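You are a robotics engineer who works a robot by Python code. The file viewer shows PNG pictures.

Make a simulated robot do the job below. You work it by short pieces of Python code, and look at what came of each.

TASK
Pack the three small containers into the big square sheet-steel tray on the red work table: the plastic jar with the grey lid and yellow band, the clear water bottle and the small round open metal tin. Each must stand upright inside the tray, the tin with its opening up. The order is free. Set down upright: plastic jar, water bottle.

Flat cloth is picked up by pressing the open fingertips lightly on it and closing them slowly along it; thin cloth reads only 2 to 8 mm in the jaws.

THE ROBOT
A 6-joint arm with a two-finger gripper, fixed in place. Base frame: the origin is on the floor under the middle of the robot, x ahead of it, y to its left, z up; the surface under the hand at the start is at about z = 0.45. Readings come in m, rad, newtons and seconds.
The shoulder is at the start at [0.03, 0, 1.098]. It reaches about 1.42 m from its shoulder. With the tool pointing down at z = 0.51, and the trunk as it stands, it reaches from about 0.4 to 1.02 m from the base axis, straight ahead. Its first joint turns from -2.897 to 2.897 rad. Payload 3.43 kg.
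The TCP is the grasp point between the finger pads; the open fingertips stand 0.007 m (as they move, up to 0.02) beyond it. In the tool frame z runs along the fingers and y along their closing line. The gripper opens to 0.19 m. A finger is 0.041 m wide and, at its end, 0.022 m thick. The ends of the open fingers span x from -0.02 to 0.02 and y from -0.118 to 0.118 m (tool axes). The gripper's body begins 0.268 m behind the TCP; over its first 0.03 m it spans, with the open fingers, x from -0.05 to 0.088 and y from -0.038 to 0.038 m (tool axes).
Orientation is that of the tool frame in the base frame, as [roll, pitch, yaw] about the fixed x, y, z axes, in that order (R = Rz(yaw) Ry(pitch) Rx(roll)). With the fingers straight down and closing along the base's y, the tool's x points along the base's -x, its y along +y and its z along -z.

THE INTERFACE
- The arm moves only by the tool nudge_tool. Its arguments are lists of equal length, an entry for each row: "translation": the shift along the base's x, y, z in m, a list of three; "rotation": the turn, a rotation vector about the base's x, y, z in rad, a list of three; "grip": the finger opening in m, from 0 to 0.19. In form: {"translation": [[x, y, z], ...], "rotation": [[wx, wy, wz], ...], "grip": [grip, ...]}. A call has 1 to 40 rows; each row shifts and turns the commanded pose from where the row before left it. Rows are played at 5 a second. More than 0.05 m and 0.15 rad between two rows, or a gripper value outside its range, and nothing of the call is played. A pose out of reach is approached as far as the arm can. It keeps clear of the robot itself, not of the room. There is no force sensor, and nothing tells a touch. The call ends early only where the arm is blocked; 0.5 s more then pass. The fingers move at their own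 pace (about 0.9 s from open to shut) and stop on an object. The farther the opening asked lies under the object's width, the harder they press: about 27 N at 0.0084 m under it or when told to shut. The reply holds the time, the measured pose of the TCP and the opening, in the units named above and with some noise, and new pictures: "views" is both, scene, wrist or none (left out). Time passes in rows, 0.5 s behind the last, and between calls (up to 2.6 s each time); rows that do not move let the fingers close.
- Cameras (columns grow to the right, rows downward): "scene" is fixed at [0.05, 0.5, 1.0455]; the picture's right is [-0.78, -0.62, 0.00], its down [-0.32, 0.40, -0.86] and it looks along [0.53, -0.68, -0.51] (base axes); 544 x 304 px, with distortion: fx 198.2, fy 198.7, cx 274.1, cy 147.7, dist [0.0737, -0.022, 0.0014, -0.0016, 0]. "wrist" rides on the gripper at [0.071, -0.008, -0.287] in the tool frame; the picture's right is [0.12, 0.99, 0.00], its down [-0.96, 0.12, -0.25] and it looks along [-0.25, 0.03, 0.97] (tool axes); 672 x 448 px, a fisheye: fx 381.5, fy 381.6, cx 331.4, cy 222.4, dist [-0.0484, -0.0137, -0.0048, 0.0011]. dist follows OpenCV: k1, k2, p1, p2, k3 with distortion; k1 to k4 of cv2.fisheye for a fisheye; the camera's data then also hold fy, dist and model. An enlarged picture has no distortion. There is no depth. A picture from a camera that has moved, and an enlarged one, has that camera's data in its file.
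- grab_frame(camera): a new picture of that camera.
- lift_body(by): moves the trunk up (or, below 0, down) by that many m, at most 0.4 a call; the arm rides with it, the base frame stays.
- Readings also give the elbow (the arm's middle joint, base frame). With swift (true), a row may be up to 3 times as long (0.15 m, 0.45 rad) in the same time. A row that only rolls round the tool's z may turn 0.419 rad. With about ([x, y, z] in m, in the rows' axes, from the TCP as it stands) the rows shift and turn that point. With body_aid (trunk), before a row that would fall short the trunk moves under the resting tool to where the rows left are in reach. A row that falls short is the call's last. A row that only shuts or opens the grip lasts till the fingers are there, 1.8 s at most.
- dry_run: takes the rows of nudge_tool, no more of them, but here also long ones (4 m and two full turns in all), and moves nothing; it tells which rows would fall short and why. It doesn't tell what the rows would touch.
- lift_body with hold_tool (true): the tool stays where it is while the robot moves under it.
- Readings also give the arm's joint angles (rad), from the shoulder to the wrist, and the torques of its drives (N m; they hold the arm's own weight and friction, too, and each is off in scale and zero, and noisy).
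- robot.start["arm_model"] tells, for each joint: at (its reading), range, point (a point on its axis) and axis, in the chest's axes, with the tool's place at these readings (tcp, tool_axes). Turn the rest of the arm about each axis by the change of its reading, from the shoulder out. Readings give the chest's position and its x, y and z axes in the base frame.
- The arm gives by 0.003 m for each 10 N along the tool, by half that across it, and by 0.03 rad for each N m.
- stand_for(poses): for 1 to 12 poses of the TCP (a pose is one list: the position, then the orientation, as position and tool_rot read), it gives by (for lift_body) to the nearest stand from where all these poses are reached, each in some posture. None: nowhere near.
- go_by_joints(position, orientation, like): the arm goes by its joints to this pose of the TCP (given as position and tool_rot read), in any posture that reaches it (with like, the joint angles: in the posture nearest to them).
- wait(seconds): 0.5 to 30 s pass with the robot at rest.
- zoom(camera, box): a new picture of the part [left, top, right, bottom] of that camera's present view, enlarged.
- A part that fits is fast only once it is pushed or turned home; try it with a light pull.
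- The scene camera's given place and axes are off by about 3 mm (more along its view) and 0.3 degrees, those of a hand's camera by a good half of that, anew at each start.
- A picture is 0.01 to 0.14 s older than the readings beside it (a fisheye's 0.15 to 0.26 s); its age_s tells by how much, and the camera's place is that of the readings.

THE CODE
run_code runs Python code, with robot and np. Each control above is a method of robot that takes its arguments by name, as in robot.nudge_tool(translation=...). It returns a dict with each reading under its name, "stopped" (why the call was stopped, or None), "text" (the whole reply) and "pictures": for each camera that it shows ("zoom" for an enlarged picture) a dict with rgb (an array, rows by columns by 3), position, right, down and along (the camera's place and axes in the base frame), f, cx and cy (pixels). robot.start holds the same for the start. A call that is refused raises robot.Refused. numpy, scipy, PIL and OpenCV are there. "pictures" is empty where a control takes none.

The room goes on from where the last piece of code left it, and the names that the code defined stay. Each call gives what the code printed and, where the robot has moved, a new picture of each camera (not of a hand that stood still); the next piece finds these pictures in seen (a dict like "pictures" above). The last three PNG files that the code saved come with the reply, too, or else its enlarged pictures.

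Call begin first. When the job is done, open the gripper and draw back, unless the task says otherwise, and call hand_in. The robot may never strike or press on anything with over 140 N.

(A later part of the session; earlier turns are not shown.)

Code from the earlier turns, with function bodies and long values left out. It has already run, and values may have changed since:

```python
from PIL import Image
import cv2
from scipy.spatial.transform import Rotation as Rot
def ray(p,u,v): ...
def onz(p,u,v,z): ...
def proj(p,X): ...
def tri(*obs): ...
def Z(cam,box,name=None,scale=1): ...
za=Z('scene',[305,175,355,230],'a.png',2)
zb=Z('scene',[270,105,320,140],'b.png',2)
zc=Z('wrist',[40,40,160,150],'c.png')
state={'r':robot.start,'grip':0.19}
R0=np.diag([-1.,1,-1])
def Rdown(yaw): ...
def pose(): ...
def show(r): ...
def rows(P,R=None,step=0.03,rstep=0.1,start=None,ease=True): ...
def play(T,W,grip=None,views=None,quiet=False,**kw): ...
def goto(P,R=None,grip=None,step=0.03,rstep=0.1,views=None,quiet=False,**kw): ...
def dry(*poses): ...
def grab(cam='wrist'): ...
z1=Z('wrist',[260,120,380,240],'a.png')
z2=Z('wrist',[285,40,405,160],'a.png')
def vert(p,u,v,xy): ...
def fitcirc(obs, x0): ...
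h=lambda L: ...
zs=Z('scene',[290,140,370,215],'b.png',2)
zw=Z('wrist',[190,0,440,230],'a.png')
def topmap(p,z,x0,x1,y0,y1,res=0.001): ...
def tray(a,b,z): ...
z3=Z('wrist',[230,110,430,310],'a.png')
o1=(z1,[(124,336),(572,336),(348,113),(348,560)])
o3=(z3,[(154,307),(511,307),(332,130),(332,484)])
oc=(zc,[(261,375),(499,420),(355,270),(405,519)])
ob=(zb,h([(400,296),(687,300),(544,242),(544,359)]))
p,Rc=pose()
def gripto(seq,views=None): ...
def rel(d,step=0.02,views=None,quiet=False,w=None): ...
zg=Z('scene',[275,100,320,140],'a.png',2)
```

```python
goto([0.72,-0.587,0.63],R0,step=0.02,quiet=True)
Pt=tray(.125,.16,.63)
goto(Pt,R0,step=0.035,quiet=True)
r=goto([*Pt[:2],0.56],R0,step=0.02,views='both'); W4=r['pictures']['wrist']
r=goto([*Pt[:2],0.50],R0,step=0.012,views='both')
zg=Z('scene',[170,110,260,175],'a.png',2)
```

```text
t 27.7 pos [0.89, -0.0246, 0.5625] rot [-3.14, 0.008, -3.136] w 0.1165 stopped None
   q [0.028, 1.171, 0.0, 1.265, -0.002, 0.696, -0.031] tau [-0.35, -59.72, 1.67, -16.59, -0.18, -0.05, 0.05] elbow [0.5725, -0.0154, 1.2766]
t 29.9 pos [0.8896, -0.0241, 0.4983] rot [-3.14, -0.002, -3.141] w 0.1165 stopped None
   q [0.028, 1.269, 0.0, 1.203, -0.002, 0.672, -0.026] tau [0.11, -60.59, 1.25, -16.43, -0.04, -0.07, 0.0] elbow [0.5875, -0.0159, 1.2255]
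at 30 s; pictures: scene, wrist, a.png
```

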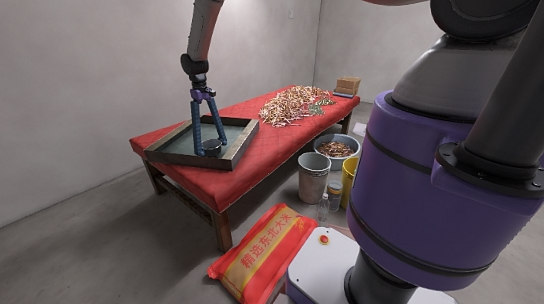

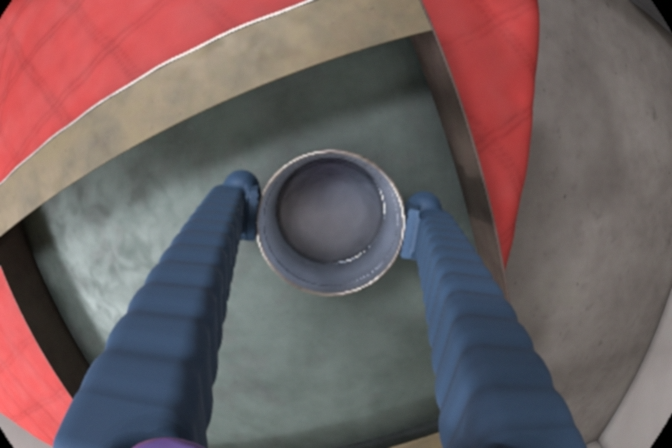

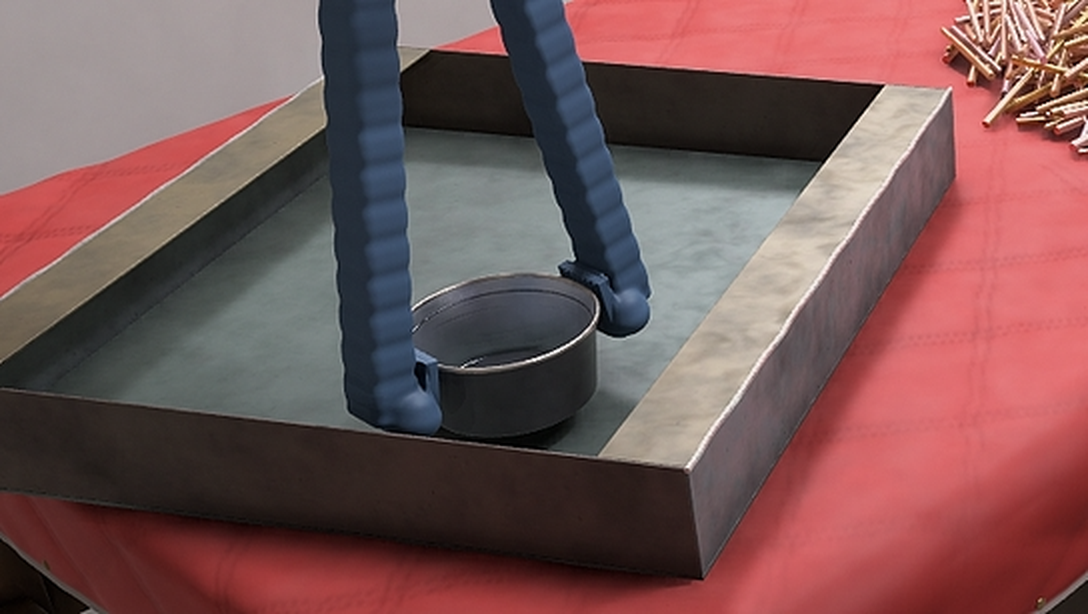

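```python
def creep(n,dz=-0.002,base=None,thr=4.0):
    z=pose()[0][2]; t0=None;hist=[]
    for i in range(n):
        r=play([[0,0,dz]],[[0,0,0]],quiet=True); z+=dz
        t=r['joint torques']
        print(i,'cmd %.4f'%z,r['position'],t[1],t[3],t[5],r['width'])
        if len(hist)>=2 and t[1]-np.median(hist)>thr: print('touch');break
        hist.append(t[1])
    return r
r=creep(11)
zg=Z('scene',[190,130,235,165],'a.png',2)
```

```text
0 cmd 0.4963 [0.8899, -0.0255, 0.4964] -61.07 -15.52 0.06 0.1165
1 cmd 0.4943 [0.8893, -0.0247, 0.4937] -60.85 -15.59 0.02 0.1165
2 cmd 0.4923 [0.8886, -0.0245, 0.4911] -61.01 -16.16 0.03 0.1165
3 cmd 0.4903 [0.8896, -0.0242, 0.4897] -61.18 -15.53 0.0 0.1165
4 cmd 0.4883 [0.8877, -0.0243, 0.4879] -59.6 -15.51 -0.07 0.1165
5 cmd 0.4863 [0.8898, -0.023, 0.4847] -62.23 -15.28 -0.03 0.1165
6 cmd 0.4843 [0.89, -0.0247, 0.4838] -59.23 -15.18 0.06 0.1165
7 cmd 0.4823 [0.8906, -0.0245, 0.4825] -61.01 -14.89 -0.14 0.1165
8 cmd 0.4803 [0.89, -0.0249, 0.4828] -57.78 -15.22 -0.48 0.1165
9 cmd 0.4783 [0.89, -0.0251, 0.4828] -53.02 -14.7 -0.37 0.1165
touch
at 35 s; pictures: scene, wrist, a.png
```

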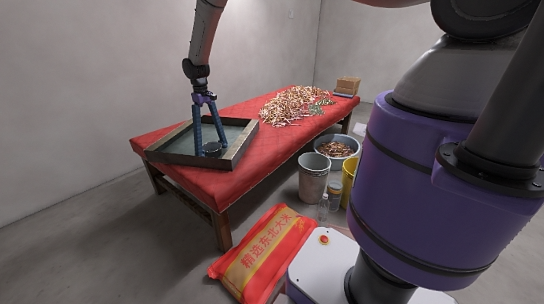

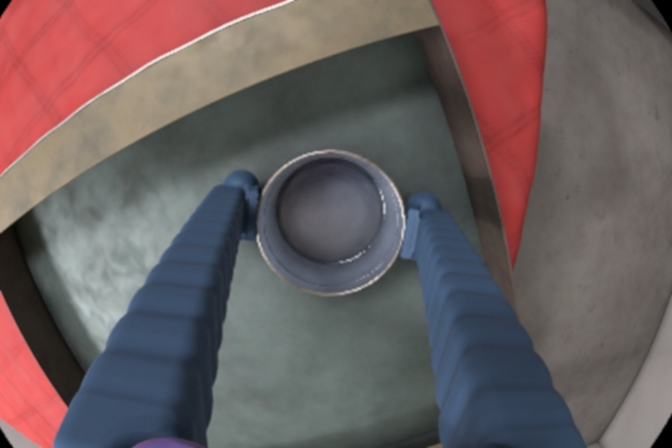

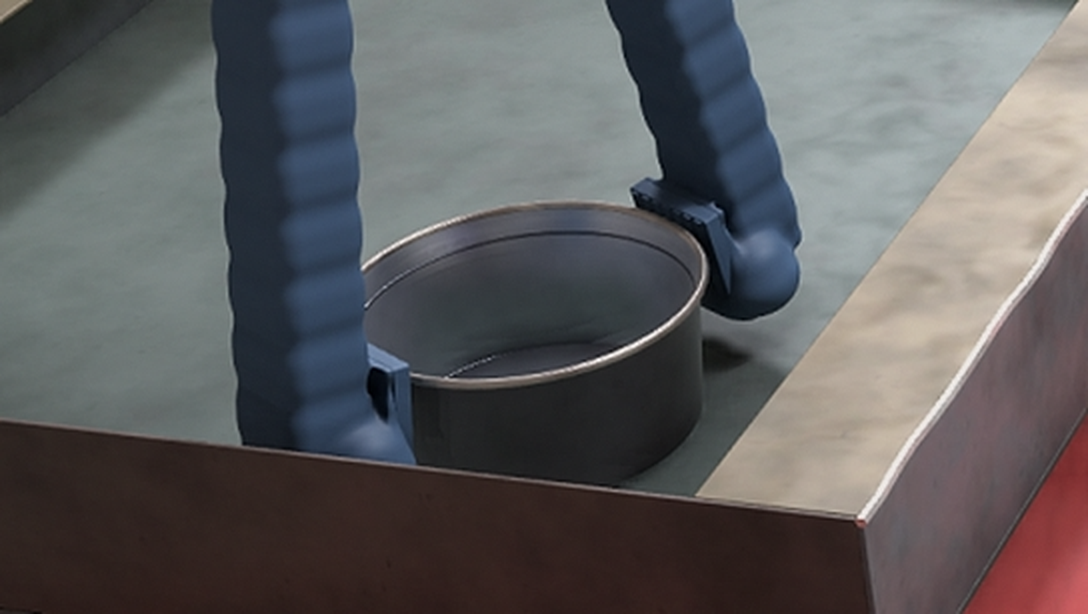

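```python
play([[0,0,0.003]],[[0,0,0]])
gripto([.108,.114,.12,.128,.138,.145])
rel([0,0,0.06],step=0.012,quiet=True)
r=goto([0.87,-0.04,0.70],R0,views='both')
zg=Z('scene',[170,110,260,175],'a.png',2)
for yaw in (0,24,-30,-60,-90,90):
    print(yaw);dry(([0.60,-0.38,0.70],R0),([0.353,-0.38,0.6],Rdown(yaw)),([0.353,-0.38,0.15],Rdown(yaw)))
```

```text
t 35.2 pos [0.8899, -0.0251, 0.4828] rot [3.139, -0.001, 3.141] w 0.1165 stopped None
   q [0.03, 1.292, 0.0, 1.19, 0.002, 0.66, -0.03] tau [-0.49, -59.23, 0.74, -13.62, 0.03, 0.25, 0.14] elbow [0.5902, -0.0178, 1.2127]
t 37.2 pos [0.889, -0.0259, 0.4814] rot [-3.14, -0.009, 3.139] w 0.1444 stopped None
   q [0.028, 1.297, 0.0, 1.175, -0.002, 0.679, -0.024] tau [-0.86, -60.37, 1.14, -15.55, -0.14, 0.12, 0.05] elbow [0.5881, -0.0174, 1.209]
t 41.5 pos [0.8691, -0.0394, 0.7008] rot [-3.14, -0.001, 3.141] w 0.1444 stopped None
   q [0.047, 0.974, 0.0, 1.356, -0.002, 0.812, -0.044] tau [-0.07, -56.19, 1.56, -18.24, 0.06, -0.02, 0.04] elbow [0.5262, -0.0242, 1.3829]
0
every row is in reach
24
every row is in reach
-30
every row is in reach
-60
every row is in reach
-90
every row is in reach
90
every row is in reach
at 41 s; pictures: scene, wrist, a.png
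```

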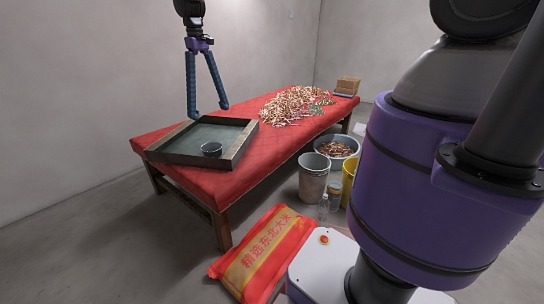

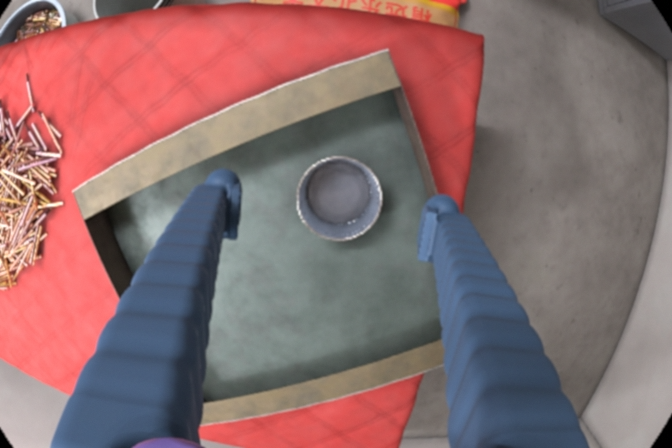

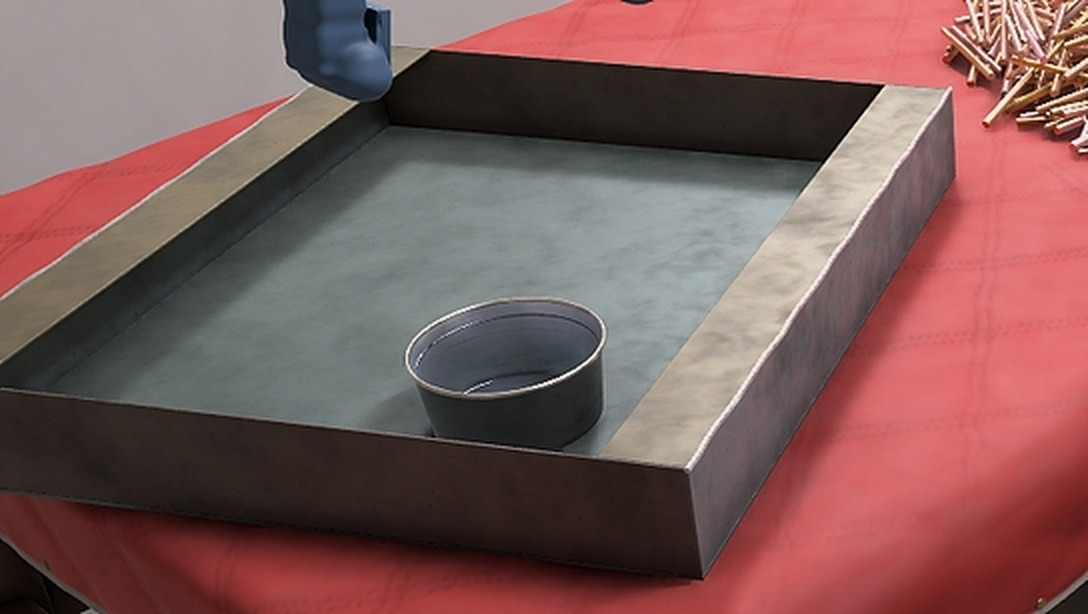

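```python
goto([0.60,-0.36,0.70],R0,grip=0.10,step=0.045,quiet=True)
goto([0.40,-0.50,0.66],Rdown(0),step=0.04,quiet=True)
r=goto([0.36,-0.54,0.42],Rdown(0),step=0.03,views='both'); W5=r['pictures']['wrist']
z5=Z('wrist',[170,10,490,330],'a.png')
zh=Z('scene',[290,110,370,230],'b.png',2)
```

```text
t 49.7 pos [0.3621, -0.5412, 0.4189] rot [-3.139, -0.007, -3.142] w 0.1002 stopped None
   q [1.018, 1.204, 0.0, 1.841, -0.063, 0.096, -0.955] tau [-0.18, -52.24, 0.88, -4.92, 0.17, 0.0, -0.03] elbow [0.32, -0.4674, 1.2583]
at 50 s; pictures: scene, wrist, a.png, b.png
```

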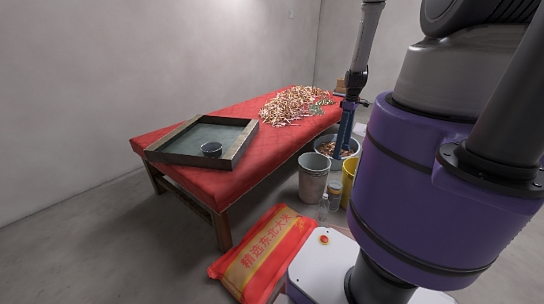

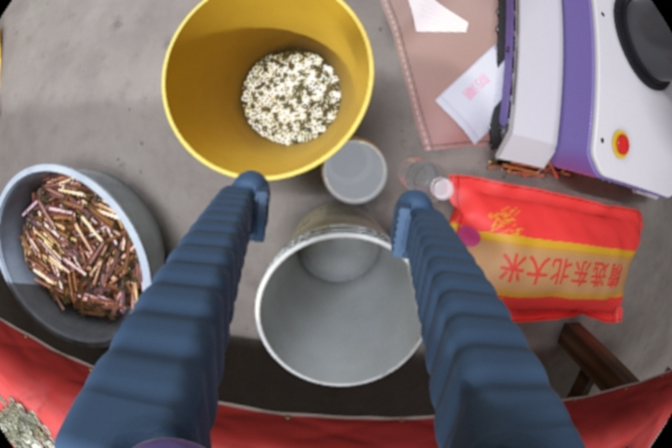

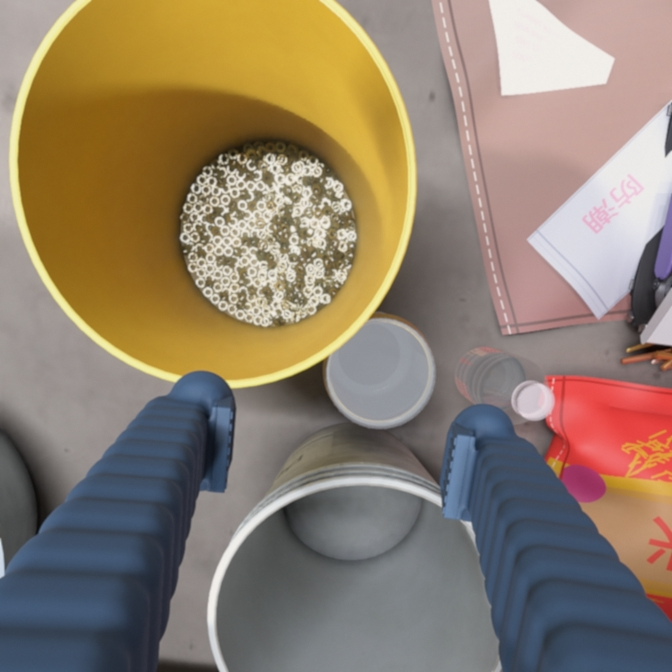

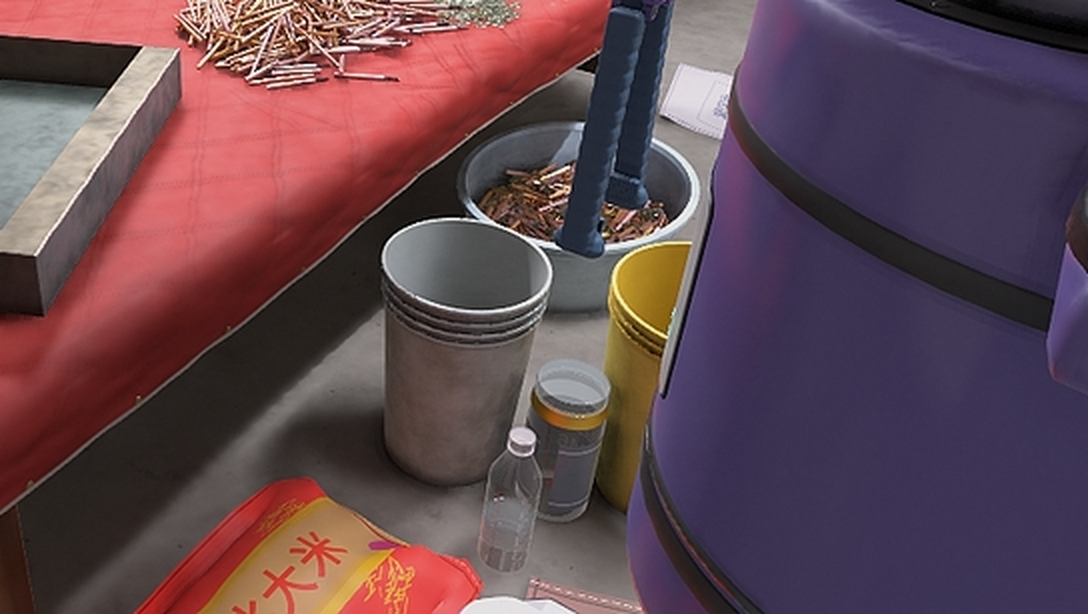

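```python
ygo=[(zw,[(61,105),(379,115),(240,297),(88,10),(343,10)]),(zs,h([(651,200),(750,139),(735,305)])),(z5,[(10,160),(416,175),(250,388),(62,10),(345,5)])]
print('yb',fitcirc(ygo,[.25,-.6,.3,.1]))
ggo=[(zw,[(216,497),(469,497),(343,369),(343,624)]),(zs,h([(285,165),(558,195),(390,100),(440,262)])),(z5,[(208,615),(350,475)]),(W5,[(255,310),(340,386)])]
print('gb',fitcirc(ggo,[.5,-.5,.3,.1]))
print('cap',tri((za,496/2,221/2),(z2,519,336),(z5,534,401)))
print('lid',tri((za,608/2,104/2),(z2,223,281),(z5,380,373)))
dry(([0.37,-0.39,0.42],Rdown(-55)),([0.353,-0.38,0.1],Rdown(-55)))
r=goto([0.36,-0.385,0.40],Rdown(-55),step=0.025,rstep=0.08,views='both'); W6=r['pictures']['wrist']
z6=Z('wrist',[170,10,490,330],'a.png')
```

```text
yb (array([ 0.2376, -0.6279,  0.3056,  0.1204]), np.float64(0.0046887547474808045))
gb (array([ 0.5056, -0.506 ,  0.3072,  0.1066]), np.float64(0.004824020200921985))
cap (array([ 0.3526, -0.3822,  0.2008]), [0.0037, 0.0033, 0.0034])
lid (array([ 0.3452, -0.5076,  0.2005]), [0.0031, 0.0028, 0.0031])
every row is in reach
t 53.2 pos [0.3591, -0.3848, 0.3996] rot [3.138, 0.002, 2.181] w 0.1002 stopped None
   q [0.866, 1.229, 0.0, 2.126, -0.024, -0.215, 0.117] tau [-0.47, -47.69, 1.0, 0.07, -0.03, 0.09, 0.12] elbow [0.3868, -0.4215, 1.2502]
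at 53 s; pictures: scene, wrist, a.png
```

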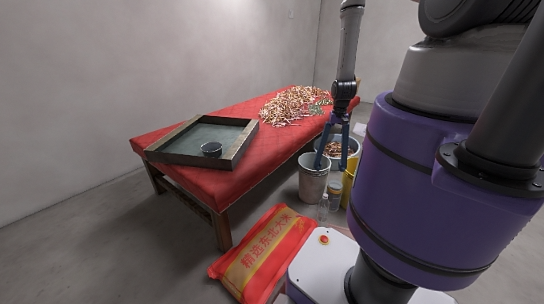

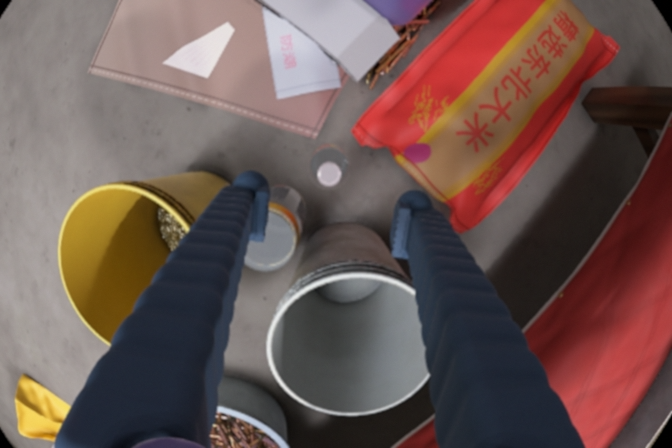

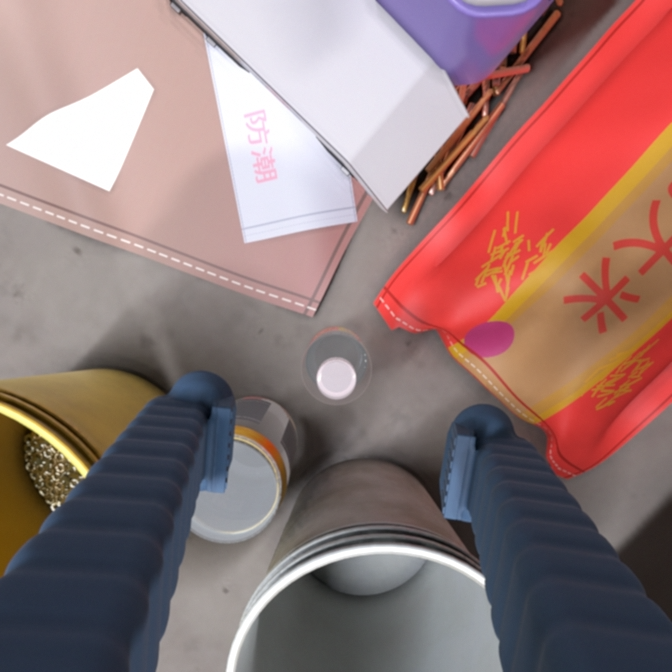

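```python
print('cap',tri((za,496/2,221/2),(z5,534,401),(z6,336,379)), onz(z6,336,379,.2))
r=goto([0.354,-0.383,0.25],Rdown(-55),step=0.02,views='both'); W7=r['pictures']['wrist']
z7=Z('wrist',[230,110,430,310],'a.png')
zh=Z('scene',[300,160,355,230],'b.png',2)
def cyl(p,name,circles,scale=1):
    im=np.array(Image.fromarray(p['rgb']).resize((p['rgb'].shape[1]*scale,p['rgb'].shape[0]*scale),Image.LANCZOS))
    a=np.linspace(0,2*np.pi,60)
    for x,y,z,rr in circles:
        uv=proj(p,np.stack([x+rr*np.cos(a),y+rr*np.sin(a),np.full(60,z)],1))*scale
        for u,v in uv[::2]: cv2.circle(im,(int(round(u)),int(round(v))),1,(0,255,0),-1)
    Image.fromarray(im).save(name)
cyl(za,'c.png',[(.3515,-.378,z,rr) for z,rr in [(0,.031),(.06,.031),(.12,.032),(.2,.015)]]+[(.344,-.503,z,rr) for z,rr in [(0,.046),(.2,.044),(.175,.044)]],2)
```

```text
cap (array([ 0.3534, -0.3816,  0.1992]), [0.0034, 0.0038, 0.0037]) [ 0.3524 -0.378   0.2   ]
t 55.9 pos [0.3527, -0.3821, 0.2519] rot [-3.139, -0.005, 2.18] w 0.1002 stopped None
   q [0.867, 1.497, 0.0, 1.908, 0.012, -0.258, 0.082] tau [-0.43, -49.13, 1.35, 2.33, -0.15, -0.05, 0.13] elbow [0.4023, -0.4352, 1.0961]
at 56 s; pictures: scene, wrist, a.png, b.png, c.png
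```

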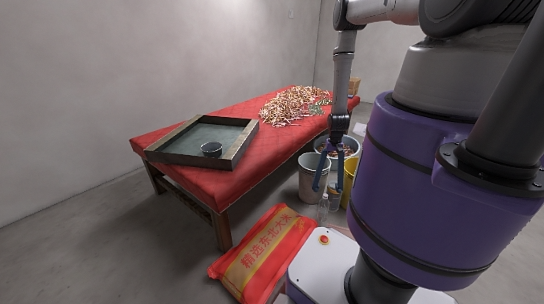

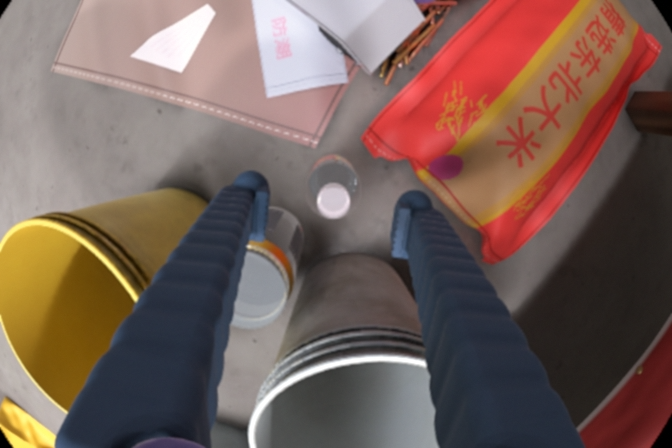

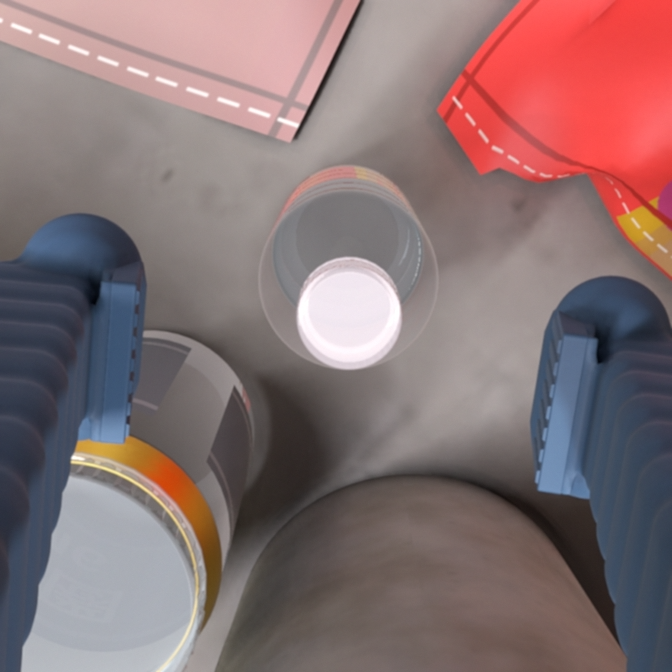

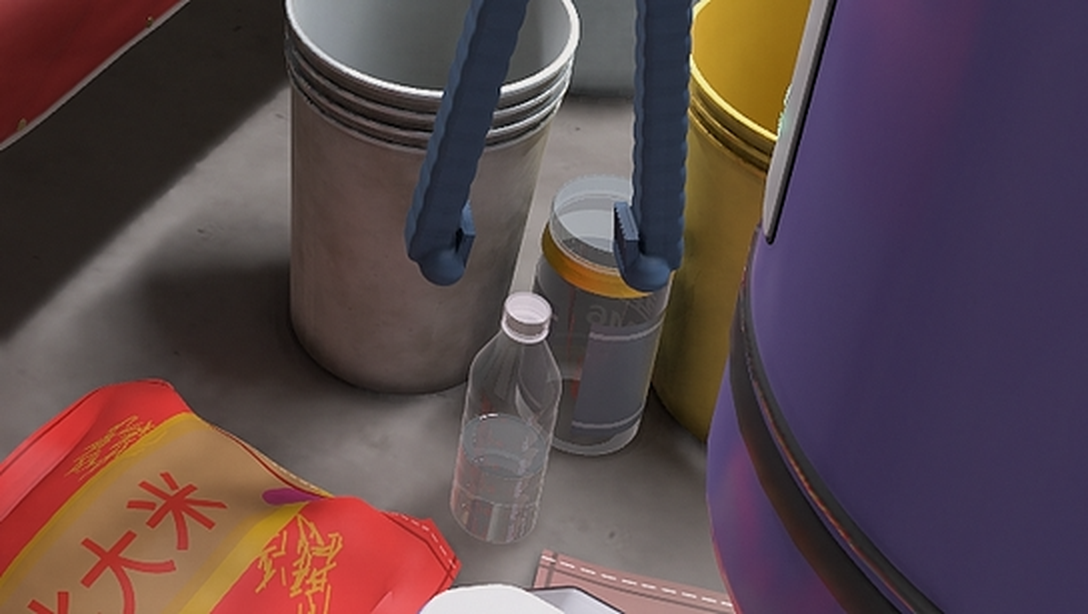

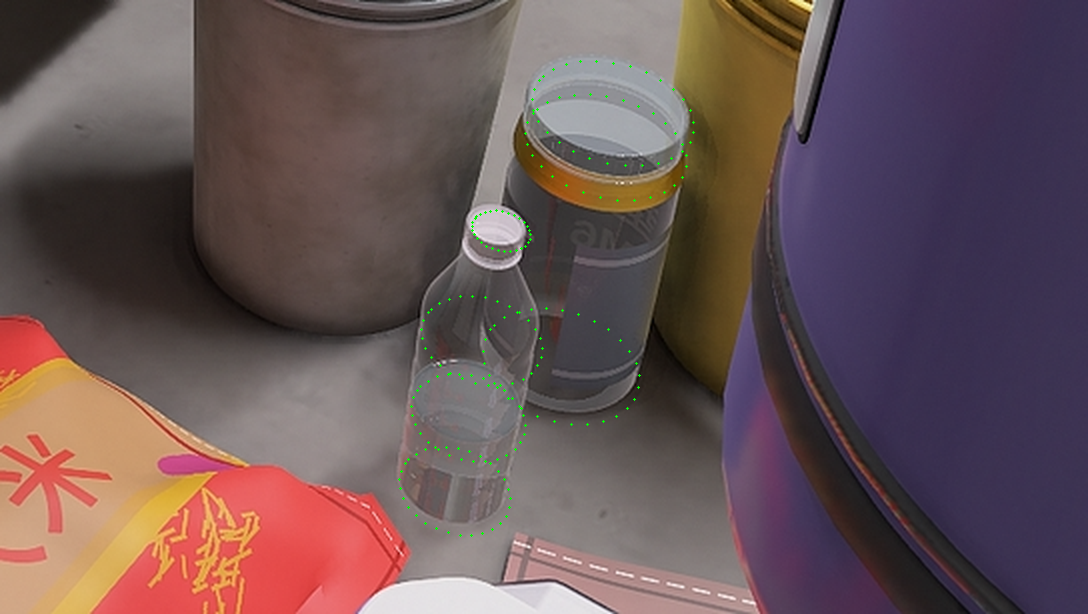

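```python
cb=onz(z7,350,318,.2);print(cb,tri((z5,534,401),(z7,350,318),(z2,519,336)),[onz(z7,u,v,.13) for u,v in [(259,277),(439,277)]])
goto([cb[0],cb[1],0.17],Rdown(-55),grip=0.092,step=0.015)
r=goto([cb[0],cb[1],0.10],Rdown(-55),step=0.012,views='both')
z8=Z('wrist',[230,110,430,310],'a.png')
zh=Z('scene',[300,170,355,235],'b.png',2)
```

```text
[ 0.353  -0.3788  0.2   ] (array([ 0.3519, -0.3804,  0.192 ]), [0.0022, 0.0022, 0.003]) [array([ 0.3295, -0.3991,  0.13  ]), array([ 0.3754, -0.3579,  0.13  ])]
t 58.1 pos [0.3534, -0.3799, 0.1687] rot [3.138, 0.0, 2.182] w 0.0921 stopped None
   q [0.867, 1.642, 0.0, 1.756, -0.014, -0.257, 0.108] tau [-1.06, -47.95, 0.73, 2.15, 0.11, -0.04, 0.09] elbow [0.3976, -0.4284, 1.011]
t 60.3 pos [0.3551, -0.3784, 0.1005] rot [-3.136, 0.006, 2.182] w 0.0921 stopped None
   q [0.857, 1.761, 0.0, 1.613, 0.024, -0.236, 0.08] tau [-1.4, -47.86, 1.12, 1.62, -0.2, -0.04, 0.1] elbow [0.3926, -0.4173, 0.9466]
at 60 s; pictures: scene, wrist, a.png, b.png
```

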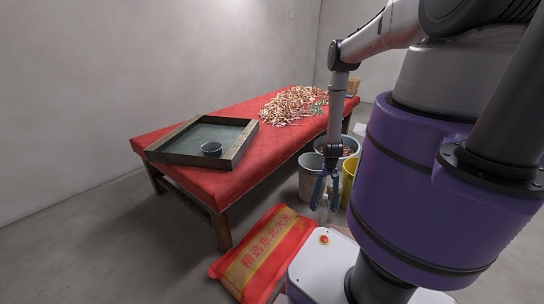

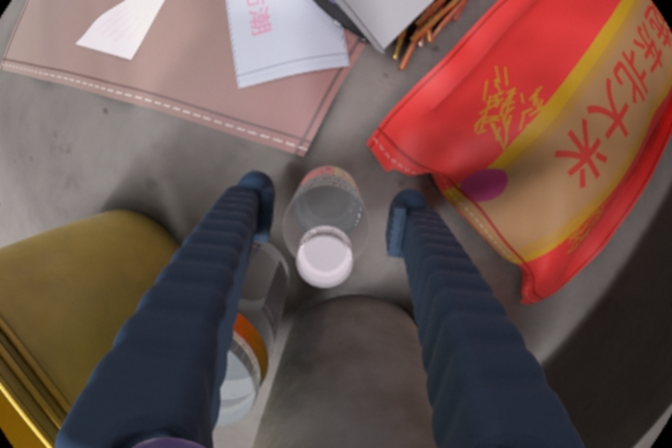

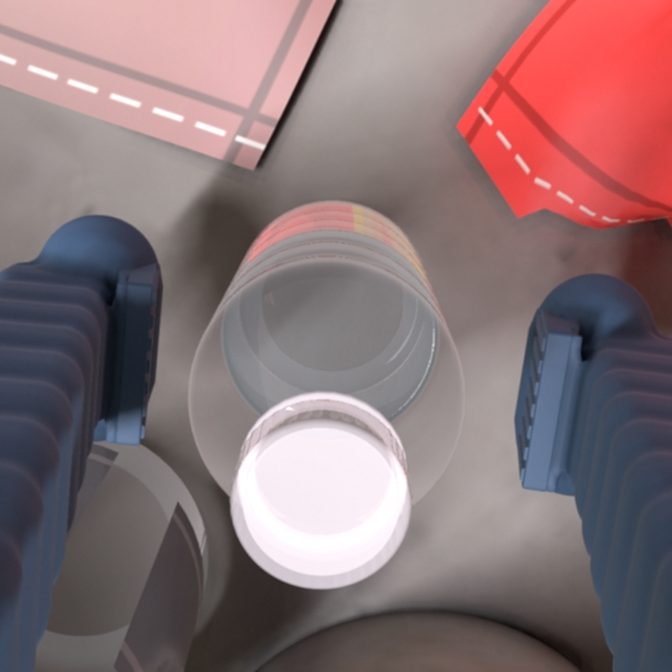

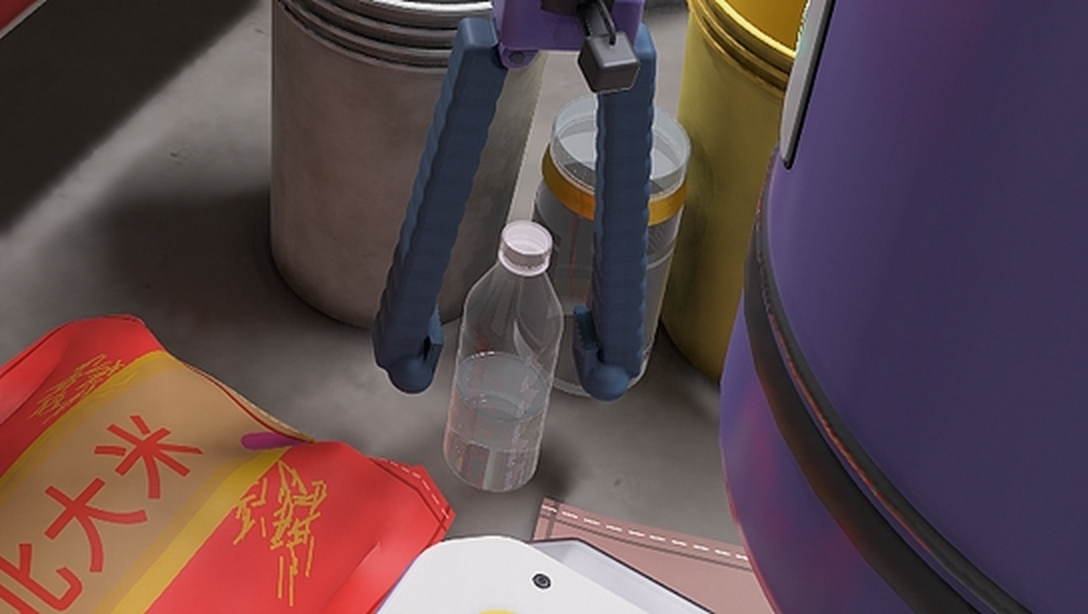

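```python
play([[-.0016,-.0011,-.001]],[[0,0,0]])
gripto([.084,.077,.072,.068,.064,.060,.056,.052,.05])
pb,Rb=pose()
z8=Z('wrist',[230,110,430,310],'c.png')
r=rel([0,0,0.04],step=0.008,views='both')
z8=Z('wrist',[230,110,430,310],'a.png')
zh=Z('scene',[300,170,355,235],'b.png',2)
```

```text
t 60.7 pos [0.3533, -0.3785, 0.0984] rot [-3.136, 0.006, 2.182] w 0.0921 stopped None
   q [0.86, 1.765, 0.0, 1.609, 0.023, -0.236, 0.077] tau [0.17, -48.29, 0.78, 1.63, -0.07, -0.13, 0.06] elbow [0.3906, -0.4206, 0.9428]
t 63.7 pos [0.3525, -0.3791, 0.1] rot [-3.138, 0.002, 2.18] w 0.06 stopped None
   q [0.86, 1.763, 0.0, 1.609, 0.016, -0.232, 0.084] tau [-0.53, -47.86, 0.96, 1.23, -0.13, -0.02, 0.08] elbow [0.3892, -0.4168, 0.9446]
t 65.8 pos [0.3532, -0.3788, 0.1398] rot [-3.136, 0.002, 2.18] w 0.06 stopped None
   q [0.86, 1.693, 0.0, 1.702, 0.016, -0.255, 0.086] tau [-0.93, -48.64, 1.33, 1.13, 0.08, -0.13, 0.09] elbow [0.3966, -0.4241, 0.9859]
at 66 s; pictures: scene, wrist, c.png, a.png, b.png
```

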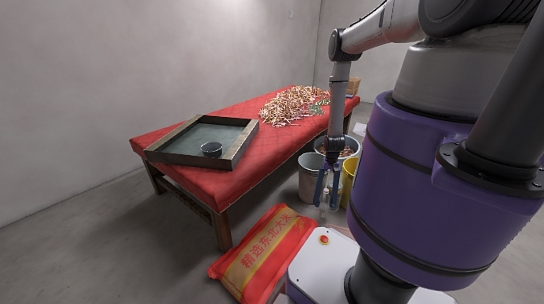

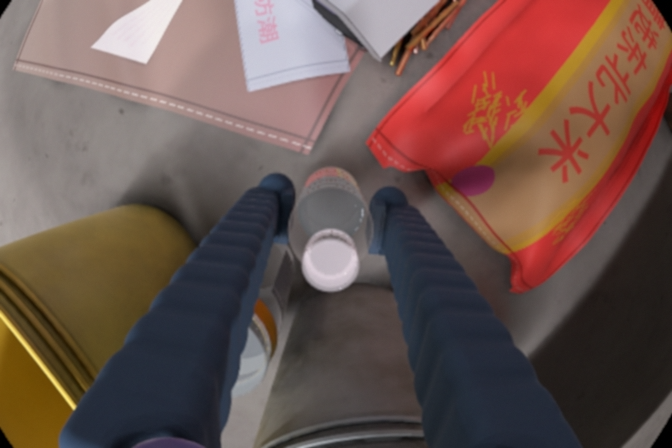

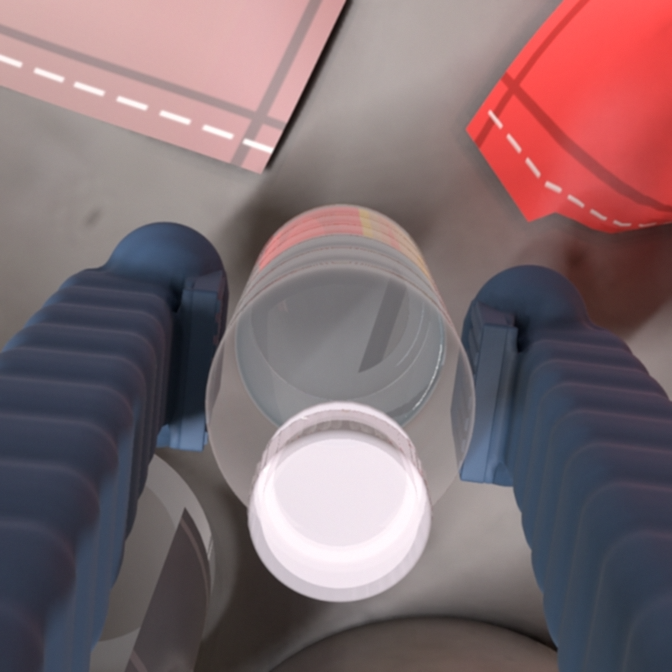

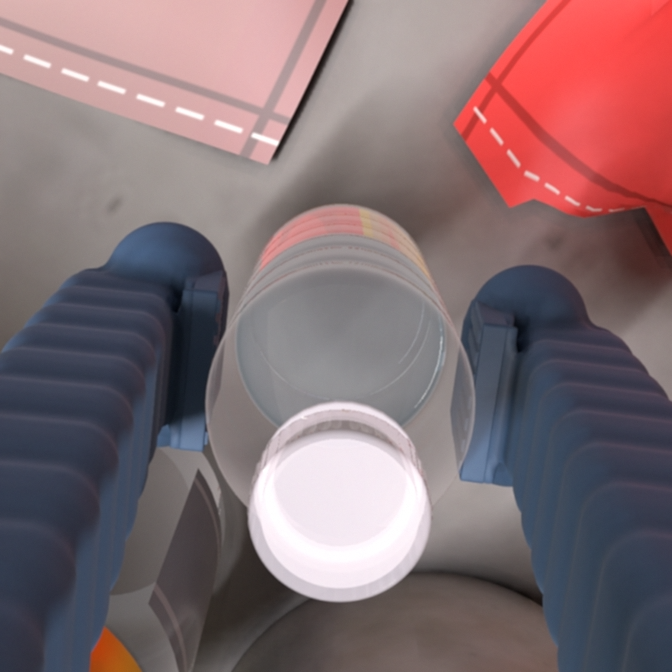

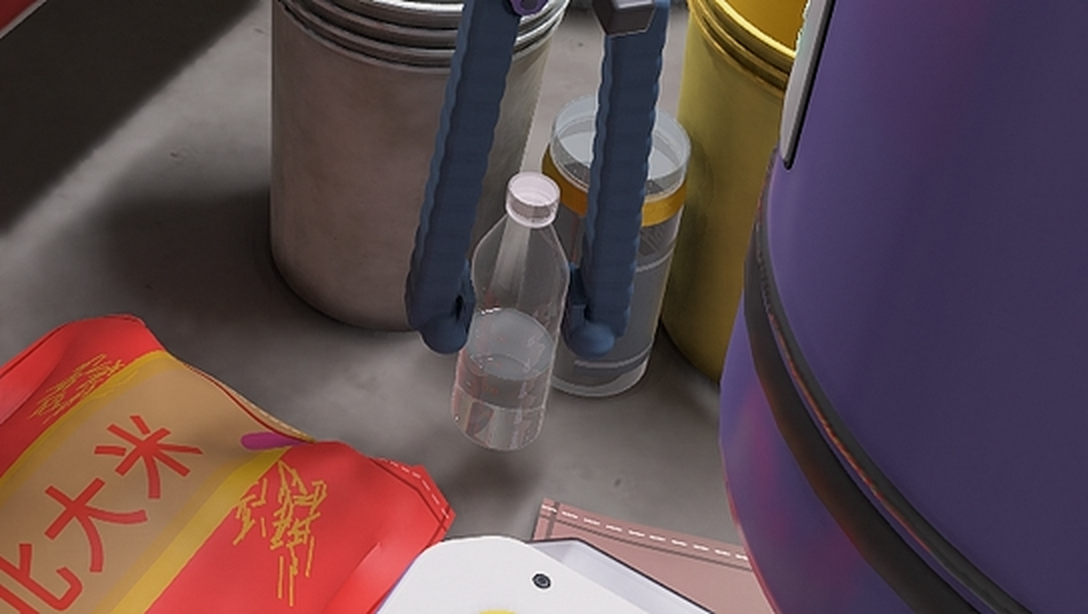

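```python
Pb=tray(.24,.25,.72);print(Pb)
RB=Rdown(-55)
dry(([0.353,-0.379,0.48],RB),([0.42,-0.39,0.72],RB),(Pb,RB),([*Pb[:2],.55],RB))
goto([0.353,-0.379,0.48],RB,step=0.025)
r=goto([0.42,-0.39,0.72],RB,step=0.025,views='both')
```

```text
[ 1.0223 -0.086   0.72  ]
every row is in reach
t 69.7 pos [0.3517, -0.3774, 0.4803] rot [3.138, -0.004, 2.181] w 0.06 stopped None
   q [0.867, 1.077, 0.0, 2.229, -0.026, -0.162, 0.119] tau [-0.45, -47.83, 0.34, 0.2, -0.12, 0.0, 0.03] elbow [0.3684, -0.3984, 1.3302]
t 72.9 pos [0.4222, -0.3909, 0.7192] rot [3.141, 0.006, 2.184] w 0.06 stopped None
   q [0.785, 0.634, 0.0, 2.192, 0.003, 0.311, 0.171] tau [-0.69, -39.8, 1.49, -10.56, -0.04, -0.04, 0.02] elbow [0.2913, -0.2654, 1.529]
at 73 s; pictures: scene, wrist
```

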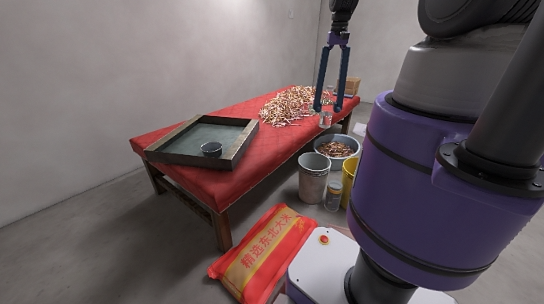

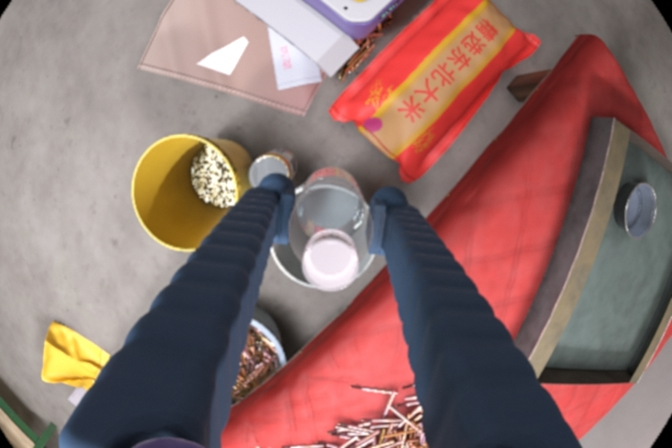

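```python
goto(Pb,RB,step=0.035)
r=goto([*Pb[:2],.572],RB,step=0.018,views='both')
z8=Z('wrist',[230,110,430,310],'a.png')
zh=Z('scene',[175,95,245,160],'b.png',2)
```

```text
t 78.3 pos [1.0224, -0.0877, 0.7189] rot [3.141, 0.0, 2.183] w 0.06 stopped None
   q [0.089, 1.34, 0.0, 0.445, 0.0, 1.354, 0.871] tau [-1.19, -67.48, 1.67, -22.82, -0.1, -0.17, 0.13] elbow [0.5948, -0.0486, 1.1838]
t 81.2 pos [1.0207, -0.0853, 0.5713] rot [3.141, 0.0, 2.183] w 0.06 stopped None
   q [0.087, 1.511, 0.0, 0.393, 0.0, 1.236, 0.873] tau [-0.34, -66.65, 1.16, -21.72, 0.06, 0.0, -0.01] elbow [0.6011, -0.0477, 1.0857]
at 81 s; pictures: scene, wrist, a.png, b.png
```

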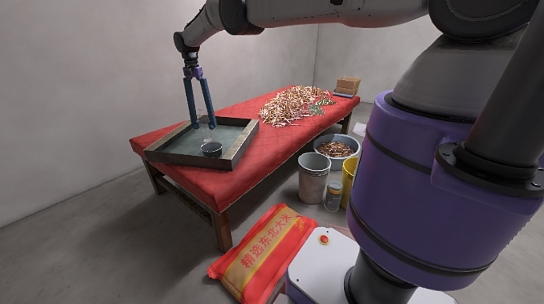

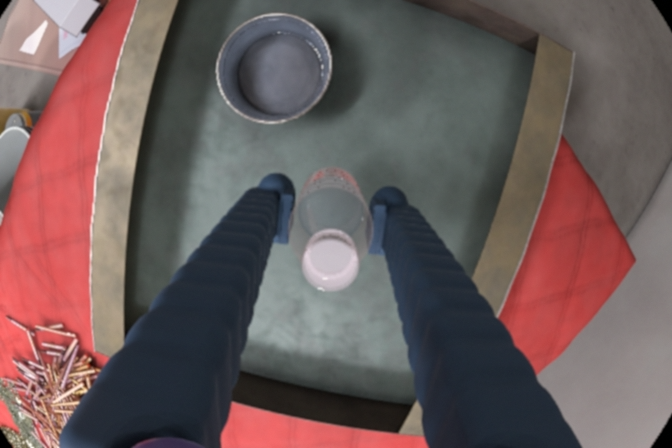

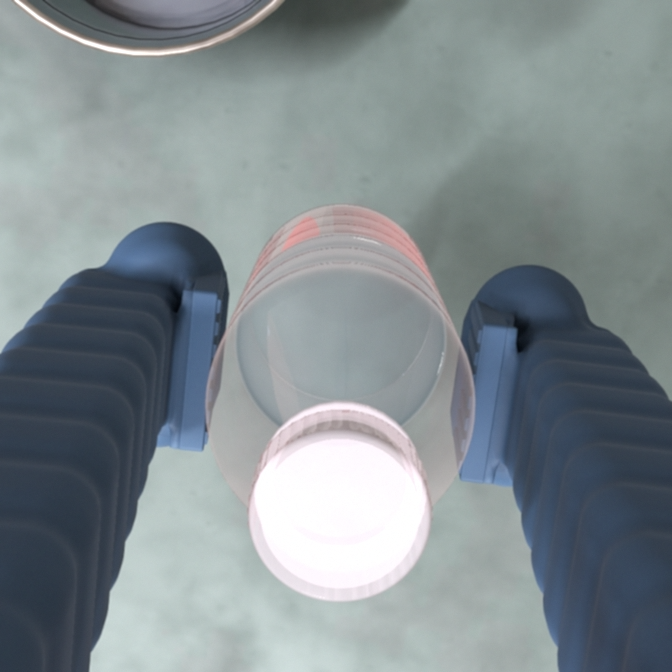

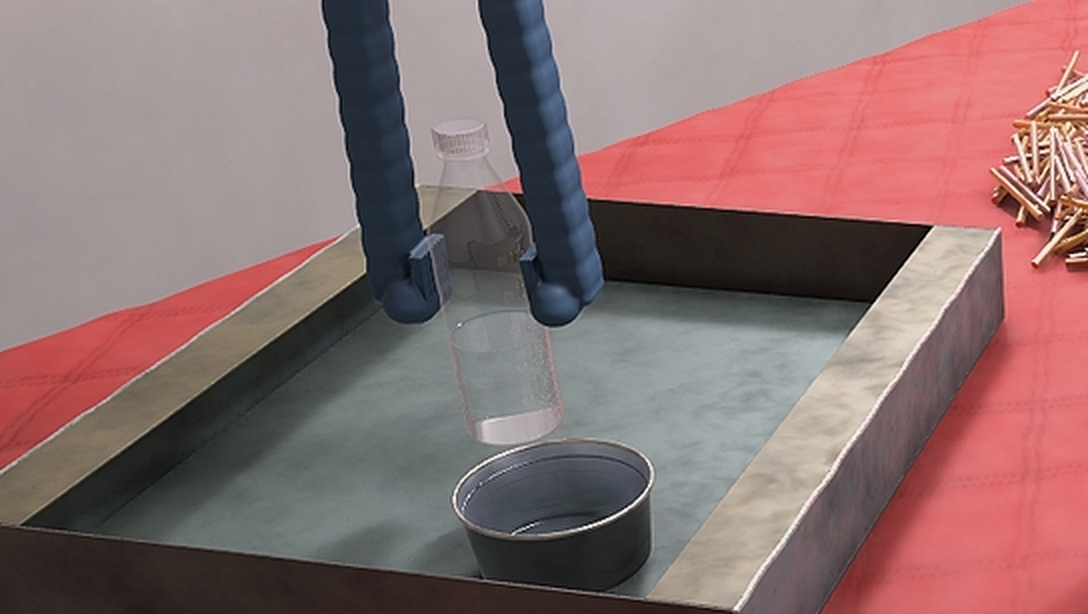

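```python
play([[0,0,-.004],[0,0,-.004]],[[0,0,0]]*2)
r=creep(9,dz=-0.0017,thr=3.5)
z8=Z('wrist',[230,110,430,310],'a.png')
zh=Z('scene',[175,95,245,160],'b.png',2)
```

```text
t 81.8 pos [1.0208, -0.0855, 0.5632] rot [3.141, 0.0, 2.183] w 0.06 stopped None
   q [0.086, 1.529, 0.0, 0.37, 0.0, 1.241, 0.874] tau [-0.54, -66.23, 0.99, -23.01, 0.16, 0.01, 0.01] elbow [0.5991, -0.0471, 1.0788]
0 cmd 0.5615 [1.0215, -0.0853, 0.5607] -66.65 -21.94 -0.06 0.06
1 cmd 0.5598 [1.0215, -0.0851, 0.5595] -67.37 -21.64 0.03 0.06
2 cmd 0.5581 [1.0201, -0.0859, 0.5586] -67.56 -22.25 -0.04 0.06
3 cmd 0.5564 [1.022, -0.0869, 0.5566] -67.54 -22.1 -0.11 0.06
4 cmd 0.5547 [1.0215, -0.0862, 0.5548] -67.14 -22.18 -0.15 0.06
5 cmd 0.5530 [1.0216, -0.0858, 0.5528] -67.76 -21.98 0.05 0.06
6 cmd 0.5513 [1.0214, -0.0866, 0.5522] -66.31 -20.94 -0.17 0.06
7 cmd 0.5496 [1.0214, -0.0865, 0.5522] -63.92 -20.19 -0.31 0.06
8 cmd 0.5479 [1.0218, -0.0861, 0.5522] -57.25 -18.17 -0.51 0.06
touch
at 87 s; pictures: scene, wrist, a.png, b.png
```

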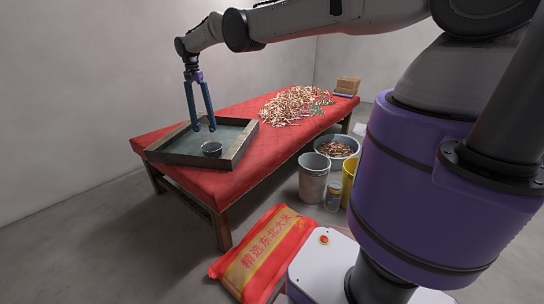

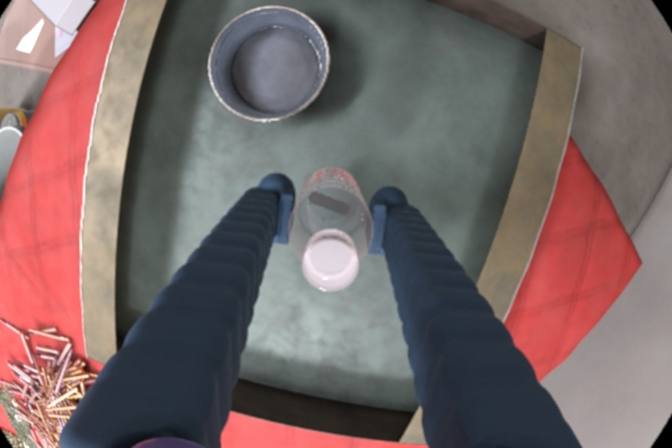

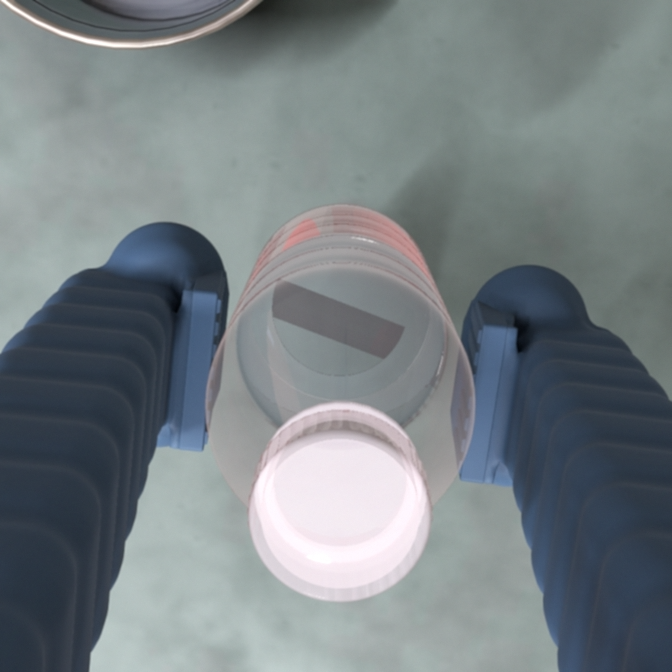

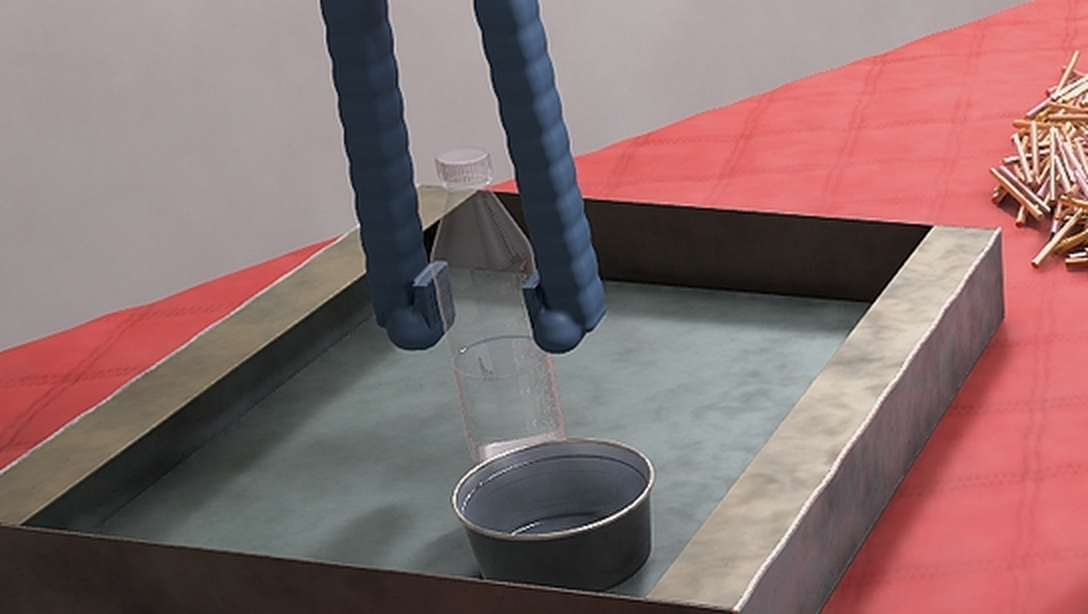

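```python
play([[0,0,0.003]],[[0,0,0]])
gripto([.054,.058,.062,.066,.072,.08,.09,.10,.115])
z8=Z('wrist',[230,110,430,310],'a.png')
p=pose()[0]
r=goto([p[0],p[1],0.73],RB,step=0.018,views='both')
zh=Z('scene',[175,95,245,160],'b.png',2)
```

```text
t 87.5 pos [1.0226, -0.0853, 0.5514] rot [3.141, 0.002, 2.183] w 0.06 stopped None
   q [0.086, 1.597, 0.0, 0.25, -0.002, 1.293, 0.874] tau [-0.65, -62.23, 1.41, -18.96, -0.12, -0.07, 0.04] elbow [0.5989, -0.0479, 1.0436]
t 89.8 pos [1.022, -0.0858, 0.5509] rot [-3.139, 0.001, 2.181] w 0.1147 stopped None
   q [0.086, 1.614, 0.0, 0.211, -0.003, 1.318, 0.874] tau [-0.85, -64.81, 1.49, -21.81, 0.08, 0.01, -0.05] elbow [0.5964, -0.0489, 1.0318]
t 92.9 pos [1.021, -0.0866, 0.7298] rot [-3.139, 0.001, 2.181] w 0.1147 stopped None
   q [0.086, 1.326, 0.0, 0.449, -0.003, 1.367, 0.874] tau [-0.63, -63.99, 0.8, -20.86, 0.11, -0.01, -0.03] elbow [0.5907, -0.0509, 1.1904]
at 93 s; pictures: scene, wrist, a.png, b.png
```

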